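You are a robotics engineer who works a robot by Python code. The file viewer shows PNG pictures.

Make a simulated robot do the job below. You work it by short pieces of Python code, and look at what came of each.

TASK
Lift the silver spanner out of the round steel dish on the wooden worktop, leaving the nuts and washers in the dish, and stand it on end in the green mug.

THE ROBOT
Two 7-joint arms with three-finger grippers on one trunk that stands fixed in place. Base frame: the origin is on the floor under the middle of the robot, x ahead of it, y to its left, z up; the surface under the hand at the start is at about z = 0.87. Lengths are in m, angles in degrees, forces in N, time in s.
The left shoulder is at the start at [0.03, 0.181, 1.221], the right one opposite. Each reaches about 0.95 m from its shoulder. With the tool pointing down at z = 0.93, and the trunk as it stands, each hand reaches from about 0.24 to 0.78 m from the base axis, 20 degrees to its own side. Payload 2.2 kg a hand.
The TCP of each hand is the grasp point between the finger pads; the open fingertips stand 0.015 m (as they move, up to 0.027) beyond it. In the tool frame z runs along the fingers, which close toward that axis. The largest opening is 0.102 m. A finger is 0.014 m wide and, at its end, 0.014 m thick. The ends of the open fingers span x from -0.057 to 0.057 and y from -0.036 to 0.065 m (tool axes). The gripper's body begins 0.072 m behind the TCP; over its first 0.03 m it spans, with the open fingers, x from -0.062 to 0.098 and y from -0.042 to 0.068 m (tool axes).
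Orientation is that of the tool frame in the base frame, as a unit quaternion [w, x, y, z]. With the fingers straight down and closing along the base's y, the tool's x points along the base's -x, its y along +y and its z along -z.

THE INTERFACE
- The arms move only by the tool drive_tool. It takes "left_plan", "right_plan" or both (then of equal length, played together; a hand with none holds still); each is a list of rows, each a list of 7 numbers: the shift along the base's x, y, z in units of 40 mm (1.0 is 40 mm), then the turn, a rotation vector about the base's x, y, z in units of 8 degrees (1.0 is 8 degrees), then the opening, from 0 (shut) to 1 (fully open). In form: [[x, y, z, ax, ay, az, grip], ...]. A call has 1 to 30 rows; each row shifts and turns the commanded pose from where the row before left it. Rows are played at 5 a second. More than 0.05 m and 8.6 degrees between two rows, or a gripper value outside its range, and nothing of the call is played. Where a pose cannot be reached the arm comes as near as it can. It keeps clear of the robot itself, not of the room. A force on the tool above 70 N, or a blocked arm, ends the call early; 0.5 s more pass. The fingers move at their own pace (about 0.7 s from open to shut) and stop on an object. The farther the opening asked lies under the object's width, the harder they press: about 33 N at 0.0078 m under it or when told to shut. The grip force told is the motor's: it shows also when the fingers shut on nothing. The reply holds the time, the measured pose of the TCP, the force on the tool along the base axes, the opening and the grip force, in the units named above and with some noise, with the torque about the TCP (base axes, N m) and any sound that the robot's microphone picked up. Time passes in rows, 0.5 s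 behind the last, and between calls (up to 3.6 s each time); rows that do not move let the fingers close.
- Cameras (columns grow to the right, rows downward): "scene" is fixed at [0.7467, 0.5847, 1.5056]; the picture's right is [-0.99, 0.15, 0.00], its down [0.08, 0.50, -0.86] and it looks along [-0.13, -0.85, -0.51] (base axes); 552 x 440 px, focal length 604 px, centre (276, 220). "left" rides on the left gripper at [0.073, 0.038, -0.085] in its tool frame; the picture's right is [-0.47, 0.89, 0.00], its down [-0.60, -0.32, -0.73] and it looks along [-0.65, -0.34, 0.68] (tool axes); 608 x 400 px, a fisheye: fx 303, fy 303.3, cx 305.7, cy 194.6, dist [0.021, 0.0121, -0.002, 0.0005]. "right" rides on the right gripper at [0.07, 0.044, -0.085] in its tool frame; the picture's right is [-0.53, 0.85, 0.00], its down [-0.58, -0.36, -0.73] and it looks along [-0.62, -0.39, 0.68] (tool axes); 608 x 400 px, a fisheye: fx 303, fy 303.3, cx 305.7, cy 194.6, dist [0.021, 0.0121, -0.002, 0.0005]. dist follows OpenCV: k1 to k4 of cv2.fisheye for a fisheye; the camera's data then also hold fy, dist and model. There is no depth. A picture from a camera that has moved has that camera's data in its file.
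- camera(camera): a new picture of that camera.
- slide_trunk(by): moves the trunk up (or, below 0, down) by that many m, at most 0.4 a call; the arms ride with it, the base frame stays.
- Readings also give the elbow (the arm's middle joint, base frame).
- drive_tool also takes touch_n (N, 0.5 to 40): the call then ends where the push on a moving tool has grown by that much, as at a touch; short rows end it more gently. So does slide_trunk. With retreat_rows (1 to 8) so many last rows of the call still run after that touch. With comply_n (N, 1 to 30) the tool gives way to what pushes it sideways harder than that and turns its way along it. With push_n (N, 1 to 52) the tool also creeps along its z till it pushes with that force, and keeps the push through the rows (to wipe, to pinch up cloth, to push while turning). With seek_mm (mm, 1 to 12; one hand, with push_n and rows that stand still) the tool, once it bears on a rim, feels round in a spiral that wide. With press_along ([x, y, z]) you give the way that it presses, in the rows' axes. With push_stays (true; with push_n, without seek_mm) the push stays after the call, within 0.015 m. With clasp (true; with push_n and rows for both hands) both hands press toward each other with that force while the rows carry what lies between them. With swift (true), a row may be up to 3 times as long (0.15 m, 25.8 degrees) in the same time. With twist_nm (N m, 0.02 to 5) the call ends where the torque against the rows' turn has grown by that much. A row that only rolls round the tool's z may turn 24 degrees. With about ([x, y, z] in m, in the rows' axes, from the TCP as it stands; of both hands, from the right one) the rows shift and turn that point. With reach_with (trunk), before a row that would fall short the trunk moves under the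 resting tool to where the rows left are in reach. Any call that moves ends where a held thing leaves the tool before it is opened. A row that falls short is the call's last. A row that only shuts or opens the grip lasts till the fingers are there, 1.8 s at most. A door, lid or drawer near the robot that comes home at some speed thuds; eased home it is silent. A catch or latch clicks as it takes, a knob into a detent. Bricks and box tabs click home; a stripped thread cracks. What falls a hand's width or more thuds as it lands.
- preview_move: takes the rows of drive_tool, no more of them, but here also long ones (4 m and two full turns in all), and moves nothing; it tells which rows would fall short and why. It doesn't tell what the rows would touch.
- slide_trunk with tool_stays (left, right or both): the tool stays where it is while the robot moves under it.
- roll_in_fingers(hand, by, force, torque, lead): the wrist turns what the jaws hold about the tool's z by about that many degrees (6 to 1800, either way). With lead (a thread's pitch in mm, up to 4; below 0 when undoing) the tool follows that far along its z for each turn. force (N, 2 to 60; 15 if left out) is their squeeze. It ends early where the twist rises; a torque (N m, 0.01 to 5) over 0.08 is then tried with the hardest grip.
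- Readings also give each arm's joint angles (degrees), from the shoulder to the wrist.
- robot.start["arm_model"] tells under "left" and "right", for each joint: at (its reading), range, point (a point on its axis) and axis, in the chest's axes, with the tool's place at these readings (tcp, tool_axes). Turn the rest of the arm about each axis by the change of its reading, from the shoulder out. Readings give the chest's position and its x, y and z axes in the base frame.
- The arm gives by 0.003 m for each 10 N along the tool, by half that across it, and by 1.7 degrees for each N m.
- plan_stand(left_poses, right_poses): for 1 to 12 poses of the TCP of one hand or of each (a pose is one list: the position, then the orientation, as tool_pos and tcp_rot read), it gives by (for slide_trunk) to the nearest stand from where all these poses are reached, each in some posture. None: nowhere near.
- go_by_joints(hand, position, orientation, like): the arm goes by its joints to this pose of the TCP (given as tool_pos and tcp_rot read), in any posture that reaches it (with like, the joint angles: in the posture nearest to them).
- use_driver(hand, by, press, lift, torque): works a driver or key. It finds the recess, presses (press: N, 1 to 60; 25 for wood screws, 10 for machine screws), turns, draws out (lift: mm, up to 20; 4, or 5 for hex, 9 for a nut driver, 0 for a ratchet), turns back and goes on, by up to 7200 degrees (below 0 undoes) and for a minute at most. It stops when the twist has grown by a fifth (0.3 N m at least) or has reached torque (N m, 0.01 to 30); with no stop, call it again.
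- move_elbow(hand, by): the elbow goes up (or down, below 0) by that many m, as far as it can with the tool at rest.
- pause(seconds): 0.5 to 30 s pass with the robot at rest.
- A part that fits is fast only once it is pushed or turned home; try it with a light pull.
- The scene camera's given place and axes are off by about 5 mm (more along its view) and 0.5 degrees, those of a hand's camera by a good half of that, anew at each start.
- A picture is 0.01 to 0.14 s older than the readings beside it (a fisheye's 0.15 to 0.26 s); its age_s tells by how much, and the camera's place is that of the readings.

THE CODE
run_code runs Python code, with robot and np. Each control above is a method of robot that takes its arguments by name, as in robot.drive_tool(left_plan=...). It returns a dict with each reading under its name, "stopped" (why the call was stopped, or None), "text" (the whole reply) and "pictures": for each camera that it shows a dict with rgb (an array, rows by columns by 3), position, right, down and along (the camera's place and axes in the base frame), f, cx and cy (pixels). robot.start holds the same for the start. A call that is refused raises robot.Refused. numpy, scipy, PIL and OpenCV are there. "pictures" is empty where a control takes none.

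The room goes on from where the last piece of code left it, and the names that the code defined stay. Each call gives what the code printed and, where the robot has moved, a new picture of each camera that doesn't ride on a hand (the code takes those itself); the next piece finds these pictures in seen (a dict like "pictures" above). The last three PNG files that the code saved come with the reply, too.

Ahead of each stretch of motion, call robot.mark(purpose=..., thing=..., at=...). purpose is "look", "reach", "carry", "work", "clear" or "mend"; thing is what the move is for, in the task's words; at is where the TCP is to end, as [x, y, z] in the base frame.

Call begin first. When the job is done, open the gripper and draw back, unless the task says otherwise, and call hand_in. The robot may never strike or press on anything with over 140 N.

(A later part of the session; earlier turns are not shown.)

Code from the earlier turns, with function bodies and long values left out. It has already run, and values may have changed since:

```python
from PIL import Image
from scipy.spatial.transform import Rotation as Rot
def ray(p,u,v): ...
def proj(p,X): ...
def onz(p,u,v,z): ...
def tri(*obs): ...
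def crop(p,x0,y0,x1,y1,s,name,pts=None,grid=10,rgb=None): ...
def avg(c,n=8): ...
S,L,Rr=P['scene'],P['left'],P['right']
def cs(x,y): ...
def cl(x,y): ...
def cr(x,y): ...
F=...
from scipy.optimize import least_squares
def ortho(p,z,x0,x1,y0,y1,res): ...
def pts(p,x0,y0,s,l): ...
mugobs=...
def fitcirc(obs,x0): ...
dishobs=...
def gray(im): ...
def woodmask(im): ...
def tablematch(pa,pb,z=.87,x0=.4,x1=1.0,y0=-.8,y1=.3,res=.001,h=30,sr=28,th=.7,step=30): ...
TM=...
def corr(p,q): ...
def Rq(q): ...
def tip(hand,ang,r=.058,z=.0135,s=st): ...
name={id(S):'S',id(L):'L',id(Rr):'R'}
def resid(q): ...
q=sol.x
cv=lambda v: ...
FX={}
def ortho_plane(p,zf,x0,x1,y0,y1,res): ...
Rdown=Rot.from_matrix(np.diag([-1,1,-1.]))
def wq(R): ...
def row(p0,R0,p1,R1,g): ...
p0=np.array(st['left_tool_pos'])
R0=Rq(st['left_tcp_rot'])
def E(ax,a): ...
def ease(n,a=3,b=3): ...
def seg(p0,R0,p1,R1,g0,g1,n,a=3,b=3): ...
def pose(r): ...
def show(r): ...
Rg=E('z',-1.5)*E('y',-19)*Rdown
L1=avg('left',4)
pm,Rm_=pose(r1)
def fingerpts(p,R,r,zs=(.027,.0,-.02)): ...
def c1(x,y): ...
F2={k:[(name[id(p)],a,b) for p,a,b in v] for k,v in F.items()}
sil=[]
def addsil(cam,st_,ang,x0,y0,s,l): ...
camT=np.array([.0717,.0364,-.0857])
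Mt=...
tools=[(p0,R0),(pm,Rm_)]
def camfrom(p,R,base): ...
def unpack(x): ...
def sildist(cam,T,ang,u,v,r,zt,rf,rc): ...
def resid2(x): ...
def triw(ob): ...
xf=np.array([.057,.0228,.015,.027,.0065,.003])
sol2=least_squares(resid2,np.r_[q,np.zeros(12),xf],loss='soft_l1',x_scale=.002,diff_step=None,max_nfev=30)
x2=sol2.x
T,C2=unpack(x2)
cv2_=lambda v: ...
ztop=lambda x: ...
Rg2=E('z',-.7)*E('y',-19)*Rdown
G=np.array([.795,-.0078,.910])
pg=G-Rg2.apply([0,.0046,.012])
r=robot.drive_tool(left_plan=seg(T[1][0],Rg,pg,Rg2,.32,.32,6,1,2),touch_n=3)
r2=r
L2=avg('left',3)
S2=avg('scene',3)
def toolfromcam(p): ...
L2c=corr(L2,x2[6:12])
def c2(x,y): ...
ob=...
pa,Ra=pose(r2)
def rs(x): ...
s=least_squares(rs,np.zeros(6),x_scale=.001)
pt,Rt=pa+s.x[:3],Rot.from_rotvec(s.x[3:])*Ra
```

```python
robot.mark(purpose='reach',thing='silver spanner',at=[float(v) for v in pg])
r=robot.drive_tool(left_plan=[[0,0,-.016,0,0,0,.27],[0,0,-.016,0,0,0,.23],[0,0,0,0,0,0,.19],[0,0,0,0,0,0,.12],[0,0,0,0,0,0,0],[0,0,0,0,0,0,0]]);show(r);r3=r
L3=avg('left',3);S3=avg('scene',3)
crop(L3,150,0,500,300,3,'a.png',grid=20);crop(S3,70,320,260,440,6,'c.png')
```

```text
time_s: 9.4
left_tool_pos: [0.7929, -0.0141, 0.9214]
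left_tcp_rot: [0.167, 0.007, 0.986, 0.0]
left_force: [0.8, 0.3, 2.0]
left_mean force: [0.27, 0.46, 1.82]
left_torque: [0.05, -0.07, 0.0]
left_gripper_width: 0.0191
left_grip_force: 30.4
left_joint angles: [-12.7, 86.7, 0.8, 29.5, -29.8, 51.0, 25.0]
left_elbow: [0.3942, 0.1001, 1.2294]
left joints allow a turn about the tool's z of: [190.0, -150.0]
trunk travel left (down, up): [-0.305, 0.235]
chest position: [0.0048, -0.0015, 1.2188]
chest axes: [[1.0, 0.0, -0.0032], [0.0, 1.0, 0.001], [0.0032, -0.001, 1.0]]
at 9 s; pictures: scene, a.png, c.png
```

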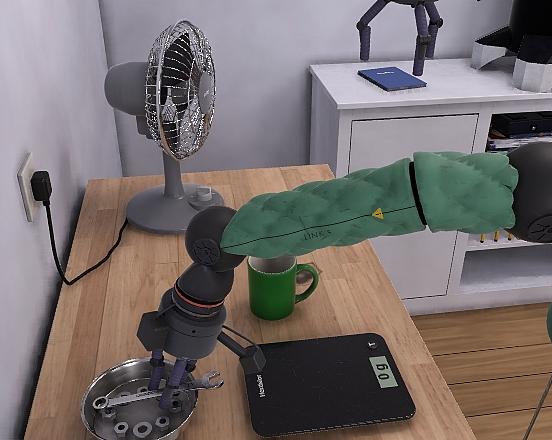

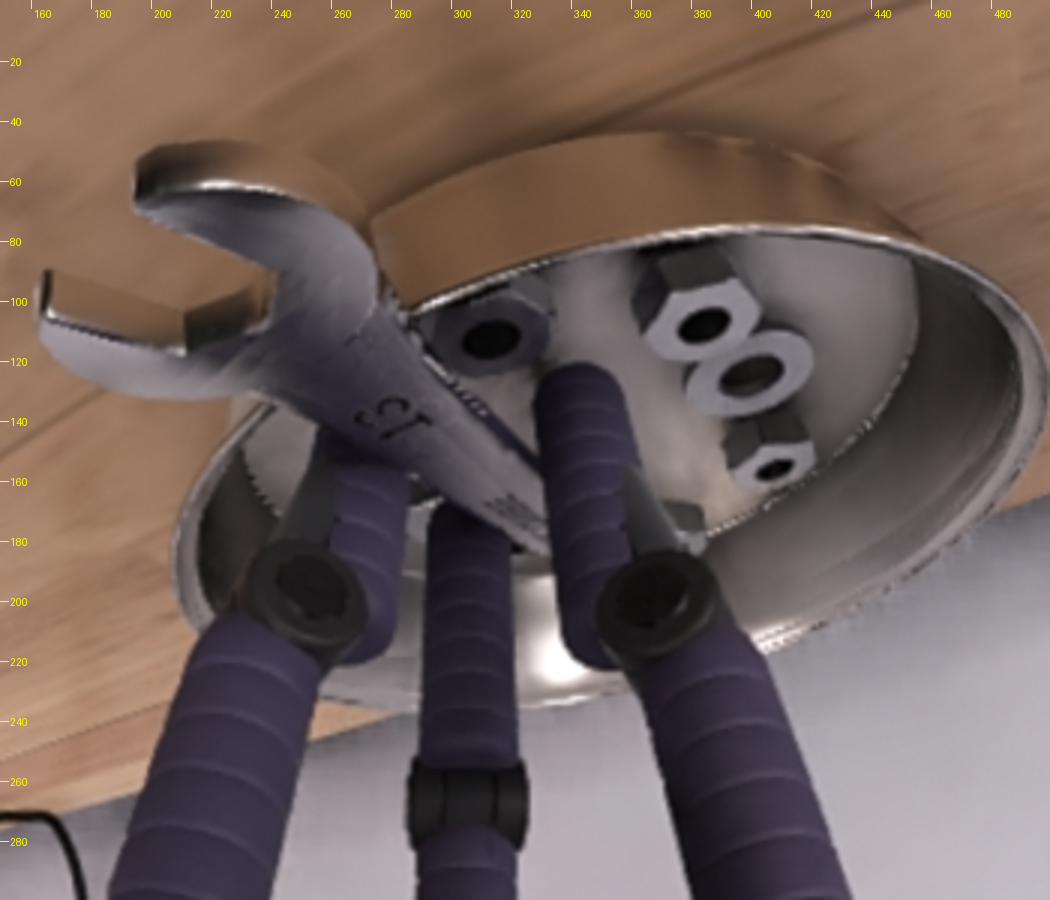

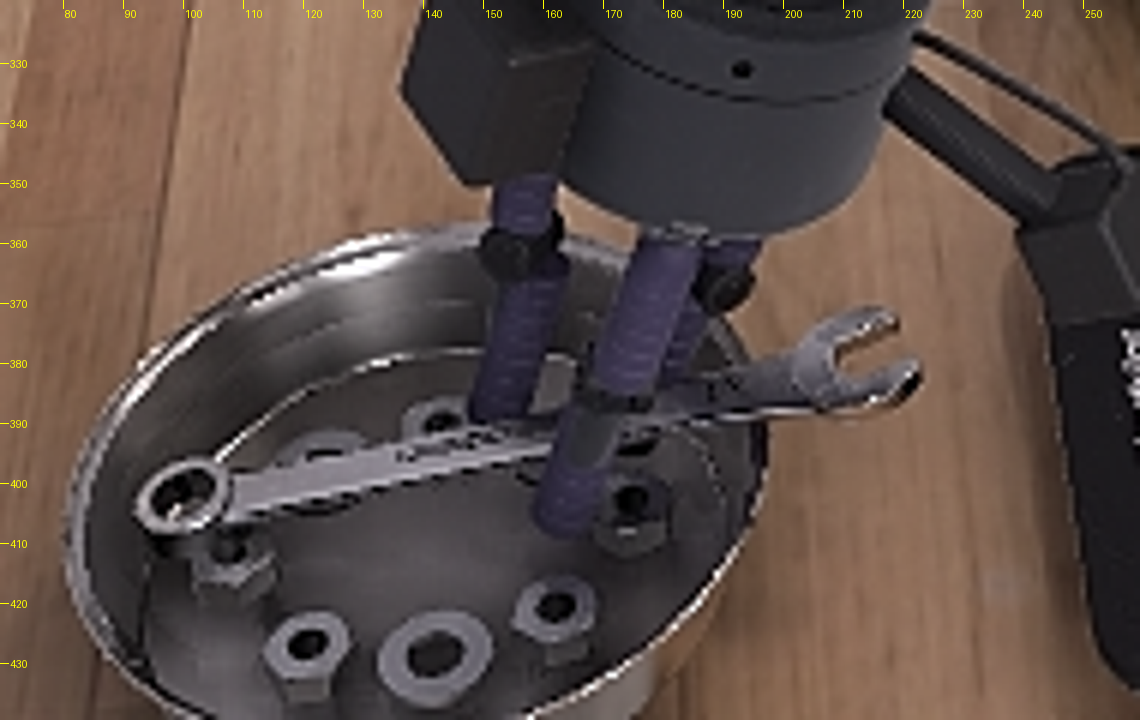

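```python
pc=np.array([.7915,-.0128,.9213]);Rc=Rg2
pl=pc+[-.014,0,.07]
robot.mark(purpose='carry',thing='silver spanner',at=[float(v) for v in pl])
r=robot.drive_tool(left_plan=seg(pc,Rc,pl,Rc,0,0,9,5,1));show(r);r4=r
L4=avg('left',3);S4=avg('scene',3);R4=avg('right',3)
crop(L4,150,0,500,300,3,'a.png',grid=20);crop(S4,70,290,260,440,6,'c.png');crop(R4,340,40,600,200,4,'b.png',grid=20)
```

```text
time_s: 11.6
left_tool_pos: [0.7778, -0.0128, 0.9918]
left_tcp_rot: [0.165, 0.007, 0.986, 0.0]
left_force: [-0.7, 0.0, -1.1]
left_torque: [0.01, -0.01, -0.04]
left_gripper_width: 0.0188
left_grip_force: 30.3
left_joint angles: [-14.8, 73.0, 5.3, 40.2, -30.6, 50.7, 28.0]
left_elbow: [0.3867, 0.1142, 1.3064]
left joints allow a turn about the tool's z of: [200.0, -150.0]
trunk travel left (down, up): [-0.305, 0.235]
chest position: [0.005, -0.0015, 1.2188]
chest axes: [[1.0, 0.0, -0.0033], [0.0, 1.0, 0.001], [0.0033, -0.001, 1.0]]
at 12 s; pictures: scene, a.png, c.png, b.png
```

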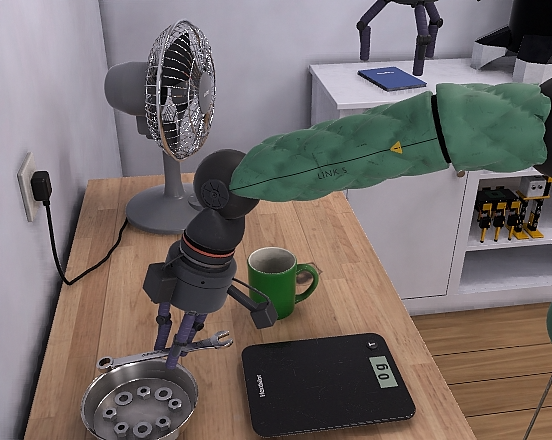

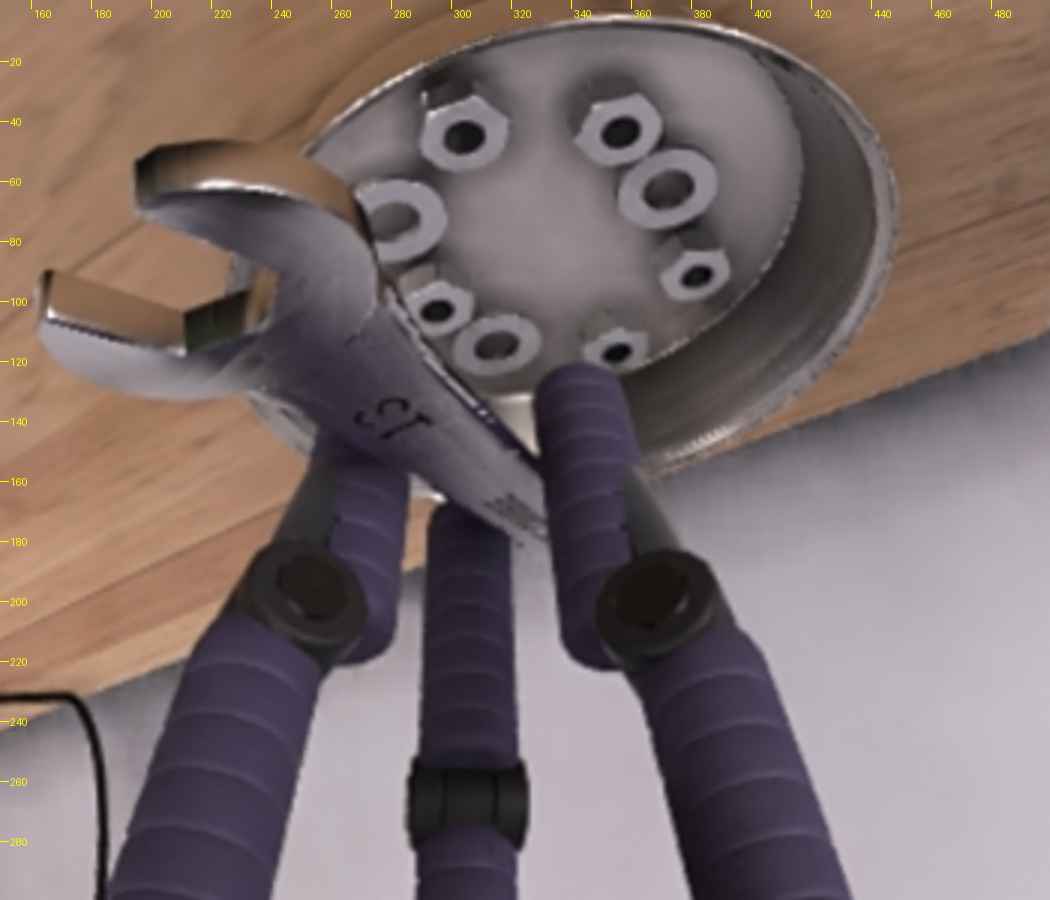

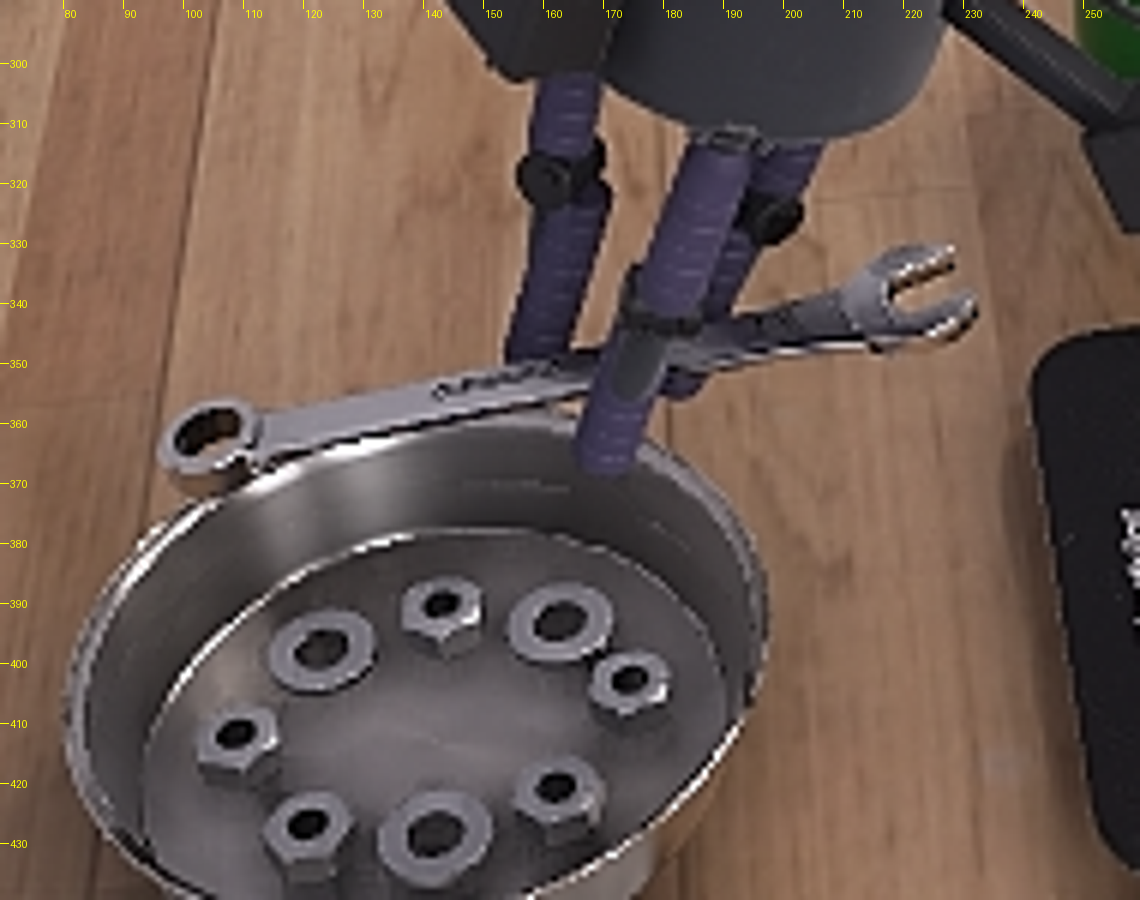

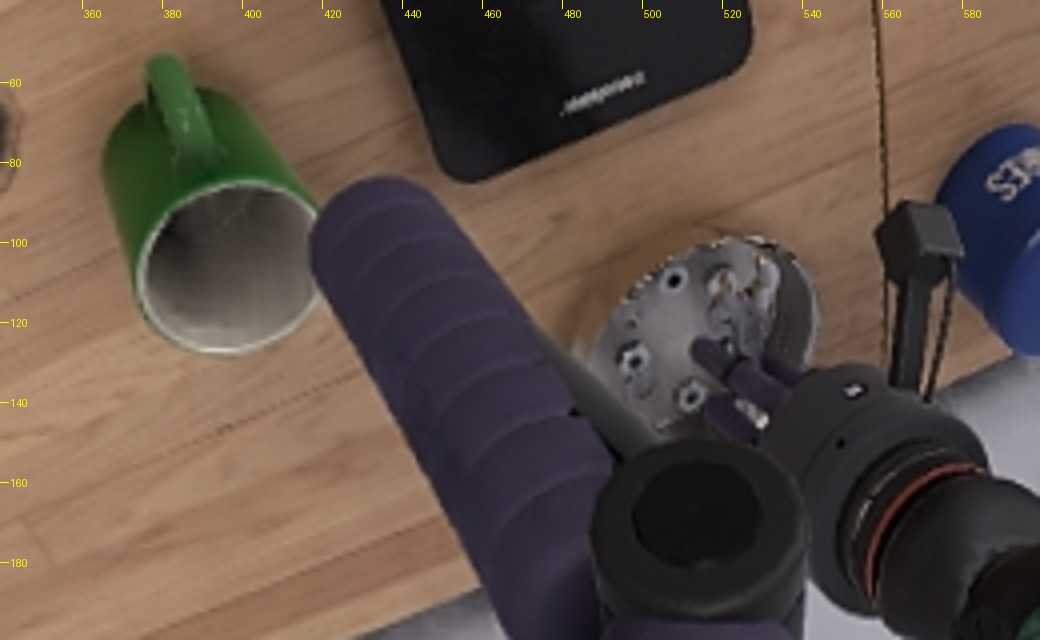

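```python
pl=np.array([.7776,-.0128,.9916])
ringT=Rc.inv().apply(np.array([.880,-.0099,.8972])-pc);headT=Rc.inv().apply(np.array([.733,-.0085,.9195])-pc)
print(ringT,headT,proj(C2['S'],pl+Rc.apply(ringT)+[.0005,0,.004]),(70+209/6-.5,290+432/6-.5))
mug=np.array([.6243,-.2091]);zr=.9665
def handmodel(r):
    o=[]
    for a in (90,210,330):
        e=np.array([np.cos(np.radians(a)),np.sin(np.radians(a)),0])
        for z in np.linspace(.0215,-.022,20): o.append([*(e*r+[0,0,z]),.007])
        for s in np.linspace(0,1,10): o.append([*(e*(r+.003+.005*s)+[0,0,.003-.026*s]),.0045])
        o.append([*(e*(r+.008)+[0,0,-.027]),.0105])
        for s in np.linspace(0,1,10): o.append([*(e*((r+.008)*(1-s)+.032*s)+[0,0,-.027-.048*s]),.009])
    for a in np.linspace(0,2*np.pi,30): o.append([.062*np.cos(a),.062*np.sin(a),-.072,.002])
    return np.array(o)
def mugdist(X,rad):
    rr=np.linalg.norm(X[:,:2]-mug,axis=1)
    return np.hypot(rr-.0373,np.maximum(X[:,2]-(zr-.002),0))-.002-rad
sT=(ringT-headT)/np.linalg.norm(ringT-headT);alpha=np.degrees(np.arccos(sT[2]));print(alpha)
def final(lean,dx,dy,zf=.876,yaw=90):
    R=E('z',yaw)*E('y',alpha-lean)*Rdown
    return np.array([mug[0]+dx,mug[1]+dy,zf+.0098+.004*np.sin(np.radians(lean))])-R.apply(ringT),R
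for lean in (0,5,8,12,16,20):
    best=[]
    for dx in np.arange(-.012,.005,.002):
        for dy in np.arange(-.02,.028,.002):
            p,R=final(lean,dx,dy);c=[]
            for rr in (.0165,.0225):
                H=handmodel(rr);c.append(mugdist(p+R.apply(H[:,:3]),H[:,3]).min())
            best.append((min(c),dx,dy,*c))
    b=max(best);print(lean,np.round(b,4),final(lean,b[1],b[2])[0].round(4))
```

```text
[-0.07579246  0.00398099  0.05158609] [ 0.0559444   0.00358498 -0.01735949] [[103.84208304 360.83260602]] (104.33333333333334, 361.5)
62.37442145940198
0 [-0.0052 -0.006  -0.004  -0.005  -0.0052] [ 0.6223 -0.2025  0.9769]
5 [-0.004  -0.012  -0.02   -0.004  -0.0014] [ 0.6163 -0.2265  0.9778]
8 [-0.0028 -0.006   0.006  -0.0003 -0.0028] [ 0.6223 -0.2053  0.978 ]
12 [-0.0012 -0.002   0.01    0.0018 -0.0012] [ 0.6263 -0.2077  0.9779]
16 [ 0.0005 -0.004   0.016   0.0036  0.0005] [ 0.6243 -0.2081  0.9774]
20 [ 0.0011 -0.002   0.02    0.0017  0.0011] [ 0.6263 -0.2103  0.9764]
at 12 s; pictures: none, as the robot has not moved
```

```python
for zf in (.875,.879):
  for lean in (12,16,20,23,26,29,32):
    best=[]
    for dx in np.arange(-.012,.005,.001):
        for dy in np.arange(0,.028,.001):
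            p,R=final(lean,dx,dy,zf);c=[]
            for rr in (.0165,.021):
                H=handmodel(rr);c.append(mugdist(p+R.apply(H[:,:3]),H[:,3]).min())
            best.append((min(c),dx,dy,*c))
    b=max(best);p,R=final(lean,b[1],b[2],zf);H=handmodel(.021);d=mugdist(p+R.apply(H[:,:3]),H[:,3])
    print(zf,lean,np.round(b,4),p.round(4),[(int(d[41*i:41*i+41].argmin()),round(float(d[41*i:41*i+41].min()),4)) for i in range(3)])
```

```text
0.875 12 [-0.001 -0.008  0.013  0.001 -0.001] [ 0.6203 -0.2047  0.9769] [(0, 0.0005), (30, -0.001), (0, 0.0089)]
0.875 16 [ 0.0005 -0.007   0.018   0.0027  0.0005] [ 0.6213 -0.2061  0.9764] [(0, 0.0012), (30, 0.0005), (0, 0.0061)]
0.875 20 [ 0.0017 -0.006   0.023   0.004   0.0017] [ 0.6223 -0.2073  0.9754] [(0, 0.002), (26, 0.0017), (0, 0.0032)]
0.875 23 [ 0.0015 -0.006   0.027   0.0041  0.0015] [ 0.6223 -0.208   0.9743] [(0, 0.0021), (26, 0.0023), (0, 0.0015)]
0.875 26 [-0.0027 -0.009   0.027   0.0004 -0.0027] [ 0.6193 -0.2125  0.973 ] [(0, -0.0023), (30, 0.0032), (0, -0.0027)]
0.875 29 [-0.0035 -0.012   0.003  -0.0035 -0.0006] [ 0.6163 -0.241   0.9715] [(8, -0.0006), (0, -0.0004), (6, 0.0086)]
0.875 32 [-0.0035 -0.012   0.006  -0.0035 -0.0005] [ 0.6163 -0.2424  0.9697] [(8, -0.0005), (0, -0.0003), (7, 0.0085)]
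0.879 12 [ 0.0025 -0.003   0.011   0.0049  0.0025] [ 0.6253 -0.2067  0.9809] [(0, 0.0041), (26, 0.0025), (0, 0.01)]
0.879 16 [0.004 0.    0.014 0.005 0.004] [ 0.6283 -0.2101  0.9804] [(0, 0.0046), (26, 0.004), (0, 0.006)]
0.879 20 [ 0.0042 -0.002   0.022   0.0049  0.0042] [ 0.6263 -0.2083  0.9794] [(0, 0.0049), (25, 0.0042), (0, 0.0045)]
0.879 23 [ 0.0034 -0.004   0.027   0.0049  0.0034] [ 0.6243 -0.208   0.9783] [(0, 0.0038), (25, 0.0046), (0, 0.0034)]
0.879 26 [-0.0008 -0.007   0.027   0.0008 -0.0008] [ 0.6213 -0.2125  0.977 ] [(0, -0.0007), (30, 0.007), (0, -0.0008)]
0.879 29 [-0.0025 -0.012   0.004  -0.0025  0.0005] [ 0.6163 -0.24    0.9755] [(6, 0.0005), (0, 0.0006), (4, 0.01)]
0.879 32 [-0.0025 -0.012   0.007  -0.0025  0.0004] [ 0.6163 -0.2414  0.9737] [(7, 0.0004), (0, 0.0007), (5, 0.0096)]
at 12 s; pictures: none, as the robot has not moved
```

```python
pf,Rf=final(17,-.002,.017,.878)
pa_=pf+[0,-.010,.112];print(pf,pa_)
def bez(P_,Ra,Rb,g0,g1,n,a=3,b=3):
    s=ease(n,a,b);P_=[np.array(p) for p in P_];rv=(Rb*Ra.inv()).as_rotvec()
    ps=[(1-t)**2*P_[0]+2*t*(1-t)*P_[1]+t*t*P_[2] for t in s];Rs=[Rot.from_rotvec(rv*t)*Ra for t in s]
    return [[float(v) for v in row(ps[i],Rs[i],ps[i+1],Rs[i+1],g0+(g1-g0)*s[i+1])] for i in range(n)],ps,Rs
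rows,ps,Rs=bez([pl,[.68,-.09,1.10],pa_],Rc,Rf,0,0,18,2,3)
print(np.abs(np.array(rows)).max(0),max(np.linalg.norm(r_[3:6])*8 for r_ in rows))
H=handmodel(.0165)
for p,R in zip(ps,Rs):
    cam=p+R.apply([.085,.045,-.09])
    print(p.round(3),(p+R.apply(ringT)).round(3),mugdist((p+R.apply(ringT))[None],.01).round(3),mugdist((p+R.apply(headT))[None],.015).round(3),mugdist(p+R.apply(H[:,:3]),H[:,3]).min().round(3),cam.round(3))
print(robot.preview_move(left_plan=rows+[row(pa_,Rf,pf,Rf,0)])['text'])
```

```text
[ 0.62628099 -0.20862752  0.97914965] [ 0.62628099 -0.21862752  1.09114965]
[0.3065646  0.40053088 0.32007542 0.40799238 0.41300765 0.65616979 0.        ] 7.008985722298159
[ 0.778 -0.013  0.992] [ 0.866 -0.01   0.968] [0.264] [0.169] 0.157 [0.668 0.034 1.049]
[ 0.774 -0.015  0.995] [ 0.862 -0.011  0.97 ] [0.261] [0.165] 0.157 [0.665 0.029 1.054]
[ 0.766 -0.022  1.004] [ 0.853 -0.013  0.975] [0.252] [0.155] 0.157 [0.657 0.018 1.065]
[ 0.754 -0.033  1.017] [ 0.838 -0.018  0.982] [0.238] [0.141] 0.159 [0.645 0.001 1.082]
[ 0.742 -0.044  1.028] [ 0.822 -0.024  0.988] [0.223] [0.131] 0.147 [ 0.634 -0.016  1.098]
[ 0.731 -0.055  1.039] [ 0.806 -0.031  0.993] [0.207] [0.124] 0.134 [ 0.624 -0.033  1.114]
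[ 0.72  -0.068  1.049] [ 0.79  -0.039  0.997] [0.191] [0.12] 0.123 [ 0.616 -0.051  1.128]
[ 0.709 -0.08   1.058] [ 0.773 -0.048  1.   ] [0.173] [0.119] 0.114 [ 0.608 -0.068  1.142]
[ 0.698 -0.093  1.066] [ 0.756 -0.059  1.003] [0.155] [0.121] 0.108 [ 0.602 -0.085  1.155]
[ 0.688 -0.106  1.072] [ 0.739 -0.071  1.005] [0.136] [0.126] 0.103 [ 0.597 -0.102  1.167]
[ 0.679 -0.12   1.078] [ 0.722 -0.085  1.006] [0.116] [0.131] 0.1 [ 0.593 -0.118  1.178]
[ 0.67  -0.134  1.083] [ 0.706 -0.1    1.006] [0.095] [0.138] 0.095 [ 0.589 -0.134  1.187]
[ 0.661 -0.149  1.087] [ 0.689 -0.116  1.006] [0.075] [0.146] 0.094 [ 0.586 -0.15   1.195]
[ 0.652 -0.164  1.089] [ 0.673 -0.133  1.005] [0.055] [0.153] 0.094 [ 0.584 -0.165  1.202]
[ 0.644 -0.18   1.091] [ 0.657 -0.152  1.005] [0.037] [0.159] 0.093 [ 0.583 -0.18   1.208]
[ 0.636 -0.196  1.092] [ 0.642 -0.172  1.003] [0.027] [0.161] 0.094 [ 0.582 -0.195  1.212]
[ 0.631 -0.208  1.092] [ 0.631 -0.188  1.002] [0.028] [0.161] 0.095 [ 0.582 -0.205  1.214]
[ 0.628 -0.215  1.091] [ 0.625 -0.198  1.001] [0.033] [0.162] 0.095 [ 0.581 -0.212  1.215]
[ 0.626 -0.219  1.091] [ 0.622 -0.202  1.001] [0.035] [0.162] 0.094 [ 0.581 -0.214  1.215]
every row is in reach
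at 12 s; pictures: scene
```

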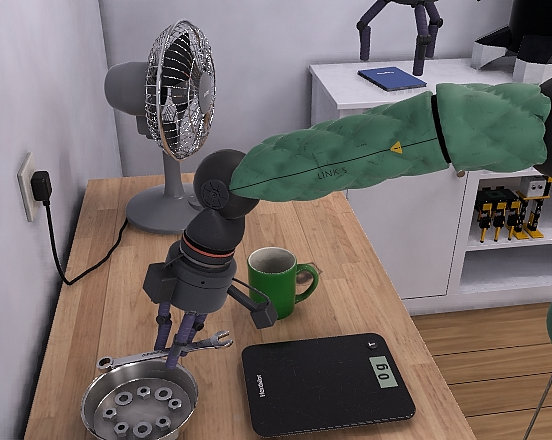

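```python
robot.mark(purpose='carry',thing='silver spanner',at=[float(v) for v in pf])
r=robot.drive_tool(left_plan=rows);show(r);r5=r
L5=avg('left',3);S5=avg('scene',3);R5=avg('right',3)
p5,Rr5=pose(r5)
th=np.linspace(0,2*np.pi,36,endpoint=False)
circ=lambda c,z,rr:np.c_[c[0]+rr*np.cos(th),c[1]+rr*np.sin(th),th*0+z]
L5c=corr(camfrom(p5,Rr5,L5),x2[6:12])
sp=p5+Rr5.apply([ringT,headT])
crop(L5,200,80,450,300,5,'a.png',grid=20,pts=proj(L5c,np.r_[circ(mug,.9659,.0373),circ(mug,.878,.033),sp]))
crop(S5,190,120,370,330,5,'c.png',pts=proj(C2['S'],sp))
crop(R5,330,40,470,220,6,'b.png',grid=20,pts=proj(corr(R5,x2[12:18]),np.r_[circ(mug,.9659,.0373),sp]))
```

```text
time_s: 15.5
left_tool_pos: [0.6273, -0.2189, 1.0897]
left_tcp_rot: [0.272, 0.654, -0.651, 0.272]
left_force: [0.0, -0.2, -0.6]
left_torque: [0.06, 0.01, 0.01]
left_gripper_width: 0.0188
left_grip_force: 30.1
left_joint angles: [-21.4, 55.5, 14.0, 58.9, 33.1, 46.7, 89.4]
left_elbow: [0.3481, 0.1098, 1.3901]
left joints allow a turn about the tool's z of: [260.0, -80.0]
trunk travel left (down, up): [-0.305, 0.235]
chest position: [0.0048, -0.0019, 1.2187]
chest axes: [[1.0, 0.0, -0.0032], [0.0, 1.0, 0.0013], [0.0032, -0.0013, 1.0]]
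at 16 s; pictures: scene, a.png, c.png, b.png
```

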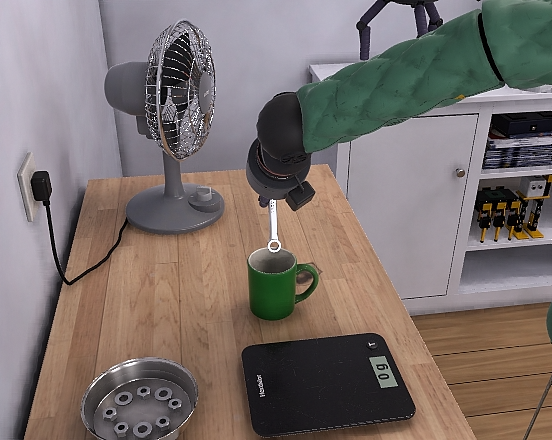

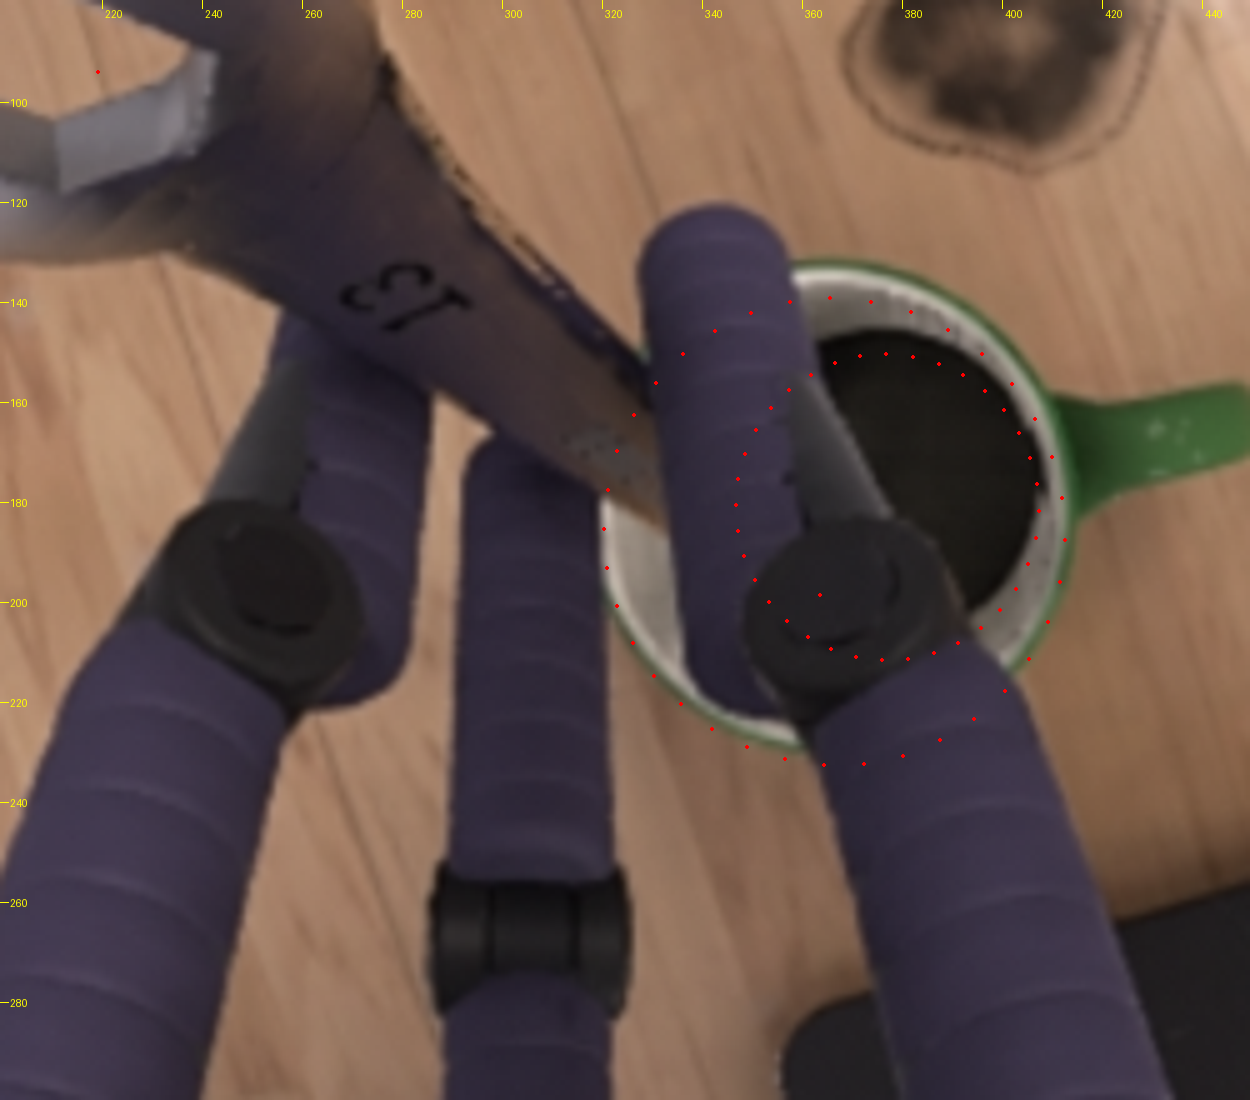

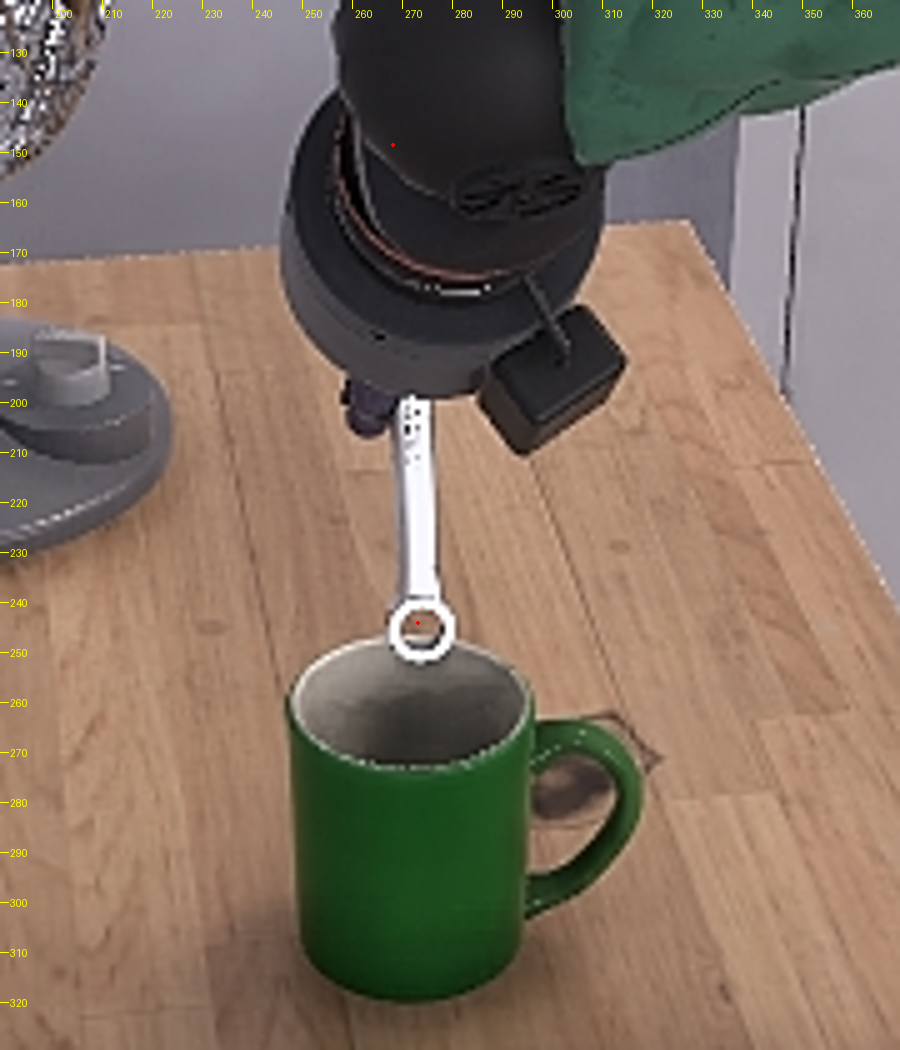

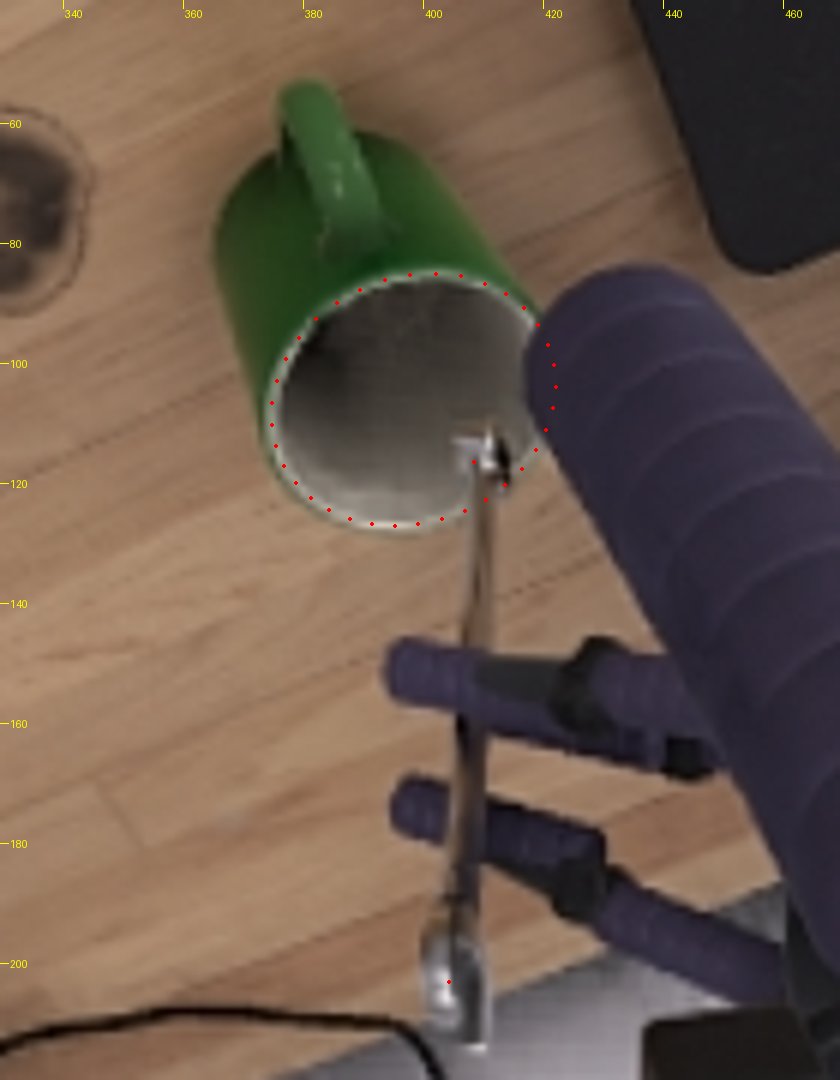

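```python
L5c=corr(camfrom(pa_,Rr5,L5),x2[6:12])
rim5=pts(L5c,200,80,5,[(800,275),(850,274),(920,295),(990,345),(1038,410),(1060,490),(1052,570),(1020,645),(770,733),(715,712),(660,665),(625,605),(606,530)])
out5=pts(L5c,200,80,5,[(800,259),(860,260),(930,283),(1000,335),(1075,530),(1055,610),(1020,670),(790,750),(720,728),(660,682),(620,622)])
fl5=pts(L5c,200,80,5,[(820,342),(880,329),(940,338),(1000,380),(1030,430),(1038,490),(1020,560),(975,608)])
def fit2(ob,z):
    X=np.array([onz(*o,z)[:2] for o in ob]);s=least_squares(lambda q:np.linalg.norm(X-q[:2],axis=1)-q[2],[.62,-.21,.03]);return s.x.round(4),np.std(s.fun).round(4)
print(fit2(rim5,.9659),fit2(out5,.964))
for z in (.875,.88,.885,.89): print(z,fit2(fl5,z))
Rc5=C2['R']
print('ring',tri((C2['S'],190+422/5-.5,120+629/5-.5),(Rc5,330+486/6-.5,40+457/6-.5)),pa_+Rr5.apply(ringT))
print(toolfromcam(L5)[0],np.degrees((Rr5*Rf.inv()).as_rotvec()))
crop(R5,330,40,470,220,6,'b.png',grid=20,pts=proj(Rc5,fingerpts(pa_,Rr5,.0175,(.025,-.02))))
```

```text
(array([ 0.6228, -0.2125,  0.0374]), np.float64(0.0003)) (array([ 0.623 , -0.2127,  0.04  ]), np.float64(0.0003))
0.875 (array([ 0.6222, -0.214 ,  0.0337]), np.float64(0.0001))
0.88 (array([ 0.6217, -0.214 ,  0.0332]), np.float64(0.0001))
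0.885 (array([ 0.6211, -0.214 ,  0.0327]), np.float64(0.0001))
0.89 (array([ 0.6206, -0.2139,  0.0322]), np.float64(0.0001))
ring (array([ 0.62287116, -0.19891614,  1.00000301]), [0.0006, 0.0006]) [ 0.62208739 -0.20193349  1.0010098 ]
[ 0.62693575 -0.22188747  1.09160889] [0.11598765 0.09378231 0.22433446]
at 16 s; pictures: b.png
```

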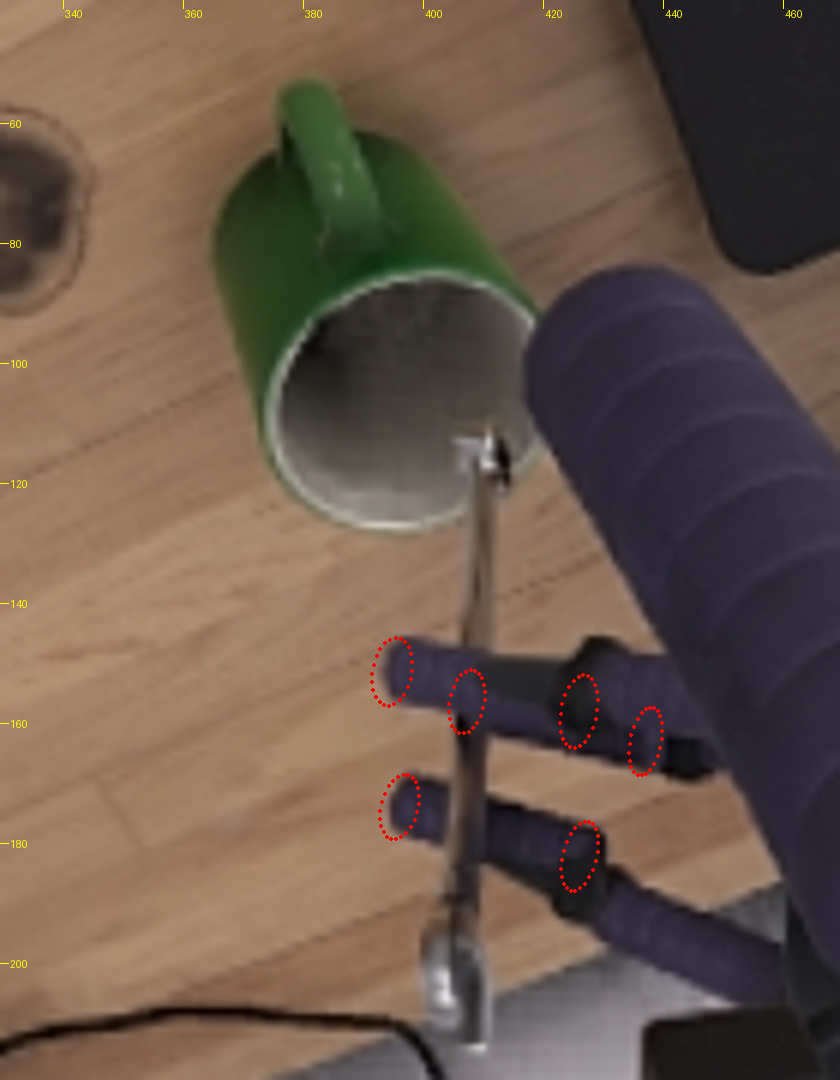

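```python
mug=np.array([.6232,-.2115])
pb=np.array([.623,-.2105,.993]);pe=np.array([.623,-.210,.9745])
robot.mark(purpose='carry',thing='silver spanner',at=[.623,-.210,.977])
r=robot.drive_tool(left_plan=seg(pa_,Rf,pb,Rf,0,0,8,2,3));print(r['left_tool_pos'],r['left_force'],r['stopped'])
if r['stopped'] is None and np.linalg.norm(r['left_force'])<2.5:
    r=robot.drive_tool(left_plan=seg(pb,Rf,pe,Rf,0,0,12,0,5),touch_n=1.5)
show(r);r6=r
L6=avg('left',3);S6=avg('scene',3);R6=avg('right',3)
crop(L6,150,30,500,330,4,'a.png',grid=20)
crop(S6,190,160,370,340,5,'c.png')
crop(R6,330,40,470,180,7,'b.png',grid=20,pts=proj(Rc5,circ([.6243,-.2091],.9659,.0373)))
```

```text
[0.6233, -0.2111, 0.9931] [0.3, -0.9, 0.0] None
time_s: 19.7
left_tool_pos: [0.6233, -0.209, 0.9804]
left_tcp_rot: [0.274, 0.654, -0.651, 0.271]
left_force: [-0.4, -1.2, 0.8]
left_torque: [0.01, 0.04, 0.03]
left_gripper_width: 0.0188
left_grip_force: 29.8
left_joint angles: [-17.6, 62.7, 18.1, 56.6, 38.3, 41.1, 78.7]
left_elbow: [0.3688, 0.1032, 1.3301]
left joints allow a turn about the tool's z of: [260.0, -90.0]
trunk travel left (down, up): [-0.305, 0.235]
chest position: [0.0047, -0.0018, 1.2187]
chest axes: [[1.0, 0.0, -0.0031], [0.0, 1.0, 0.0012], [0.0031, -0.0012, 1.0]]
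stopped in row 8 (left hand): the force on the tool changed by as much as was asked; the commanded pose now lies on the row's line, as far along as the tool got
at 20 s; pictures: scene, a.png, c.png, b.png
```

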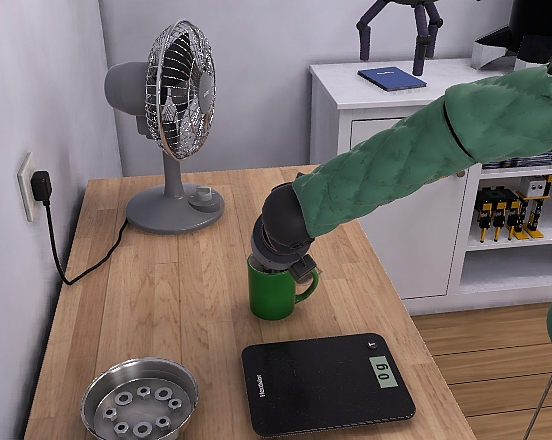

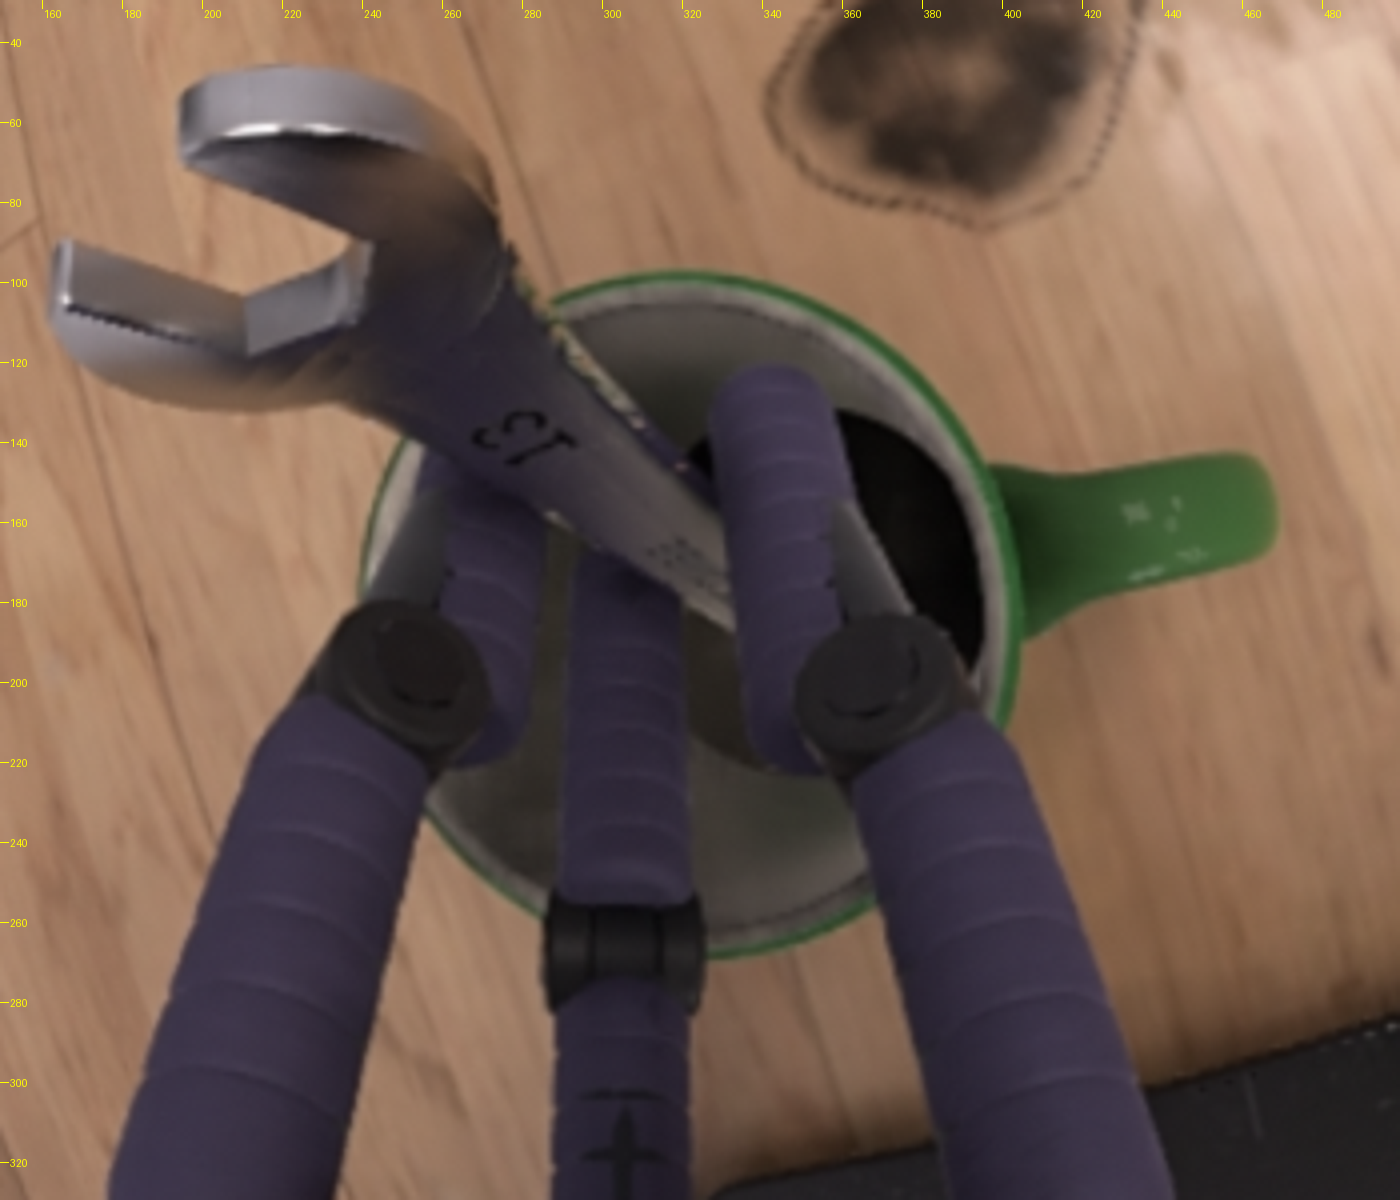

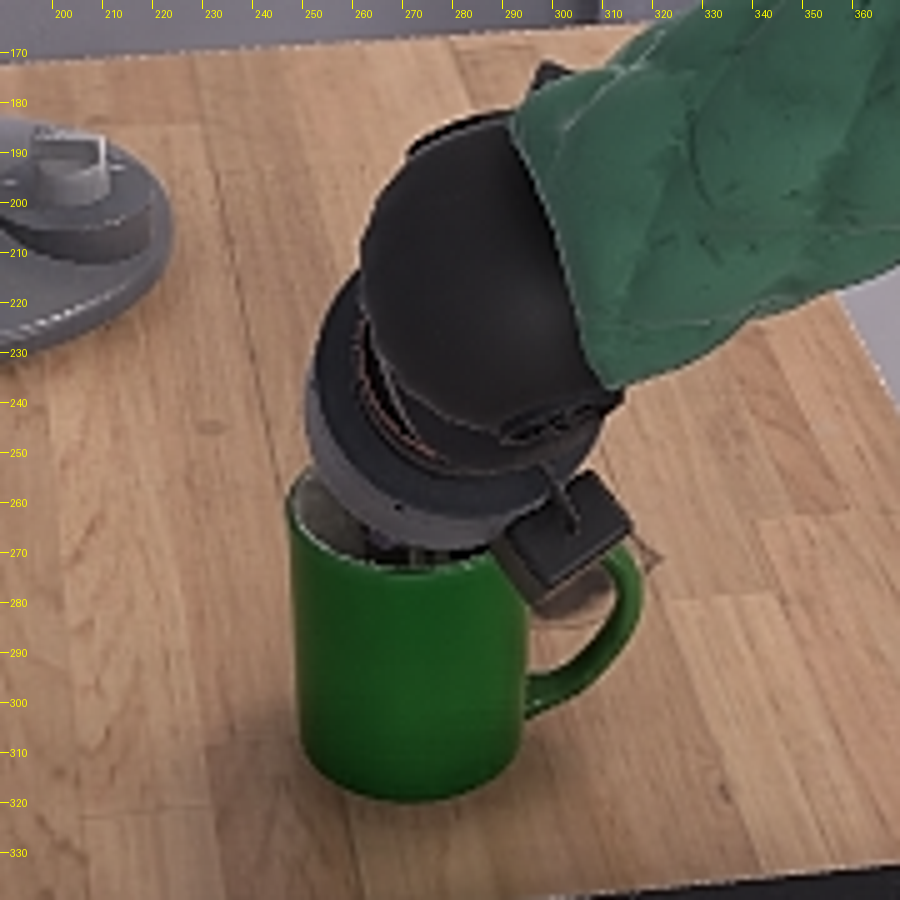

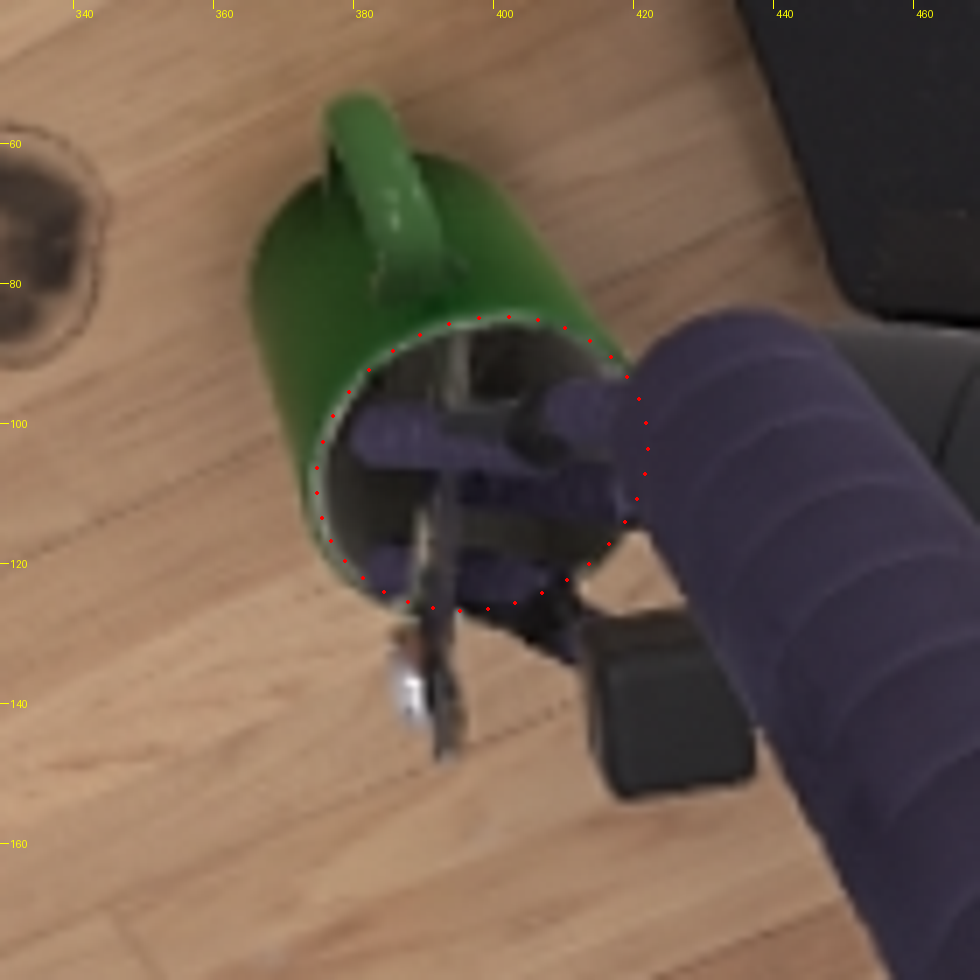

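```python
p6,R6_=pose(r6);p6=np.array([.623,-.2101,.980])
L6c=corr(camfrom(p6,R6_,L6),x2[6:12])
out6=pts(L6c,150,30,4,[(560,293),(680,269),(790,290),(880,338),(960,425),(1022,660),(1010,720),(860,918),(790,948),(715,961),(530,915),(430,825),(359,570),(375,495),(405,440)])
m,e=fitcirc(out6,[.62,-.21,.964,.04]) if False else fit2(out6,.964);print(m,e)
mug=m[:2]
for rr in (.0165,.0205,.0215,.0225):
    H=handmodel(rr);d=mugdist(p6+R6_.apply(H[:,:3]),H[:,3]);print(rr,[(int(d[41*i:41*i+41].argmin()),round(float(d[41*i:41*i+41].min()),4)) for i in range(3)])
print('foot',p6+R6_.apply(ringT)-[0,0,.012])
back=-Rf.apply([0,0,1.]);pend=p6+back*.15+[0,0,.03]
rows,ps,Rs=bez([p6,p6+back*.07+[0,0,.004],pend],Rf,Rf,.29,.29,10,4,3)
H=handmodel(.022);print([round(float(mugdist(p+Rf.apply(H[:,:3]),H[:,3]).min()),4) for p in ps],pend)
print(robot.preview_move(left_plan=rows)['text'])
```

```text
[ 0.6249 -0.21    0.0402] 0.0002
0.0165 [(0, 0.0043), (30, 0.0069), (0, 0.0063)]
0.0205 [(0, 0.0011), (30, 0.0044), (0, 0.0063)]
0.0215 [(0, 0.0002), (30, 0.0038), (0, 0.0065)]
0.0225 [(0, -0.0006), (30, 0.0033), (0, 0.0067)]
foot [ 0.61848084 -0.19351733  0.87785533]
[-0.0001, 0.0015, 0.0064, 0.0095, 0.0135, 0.0338, 0.0599, 0.0885, 0.1105, 0.1248, 0.1308] [ 0.623      -0.10334312  1.11537063]
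every row is in reach
at 20 s; pictures: scene
```

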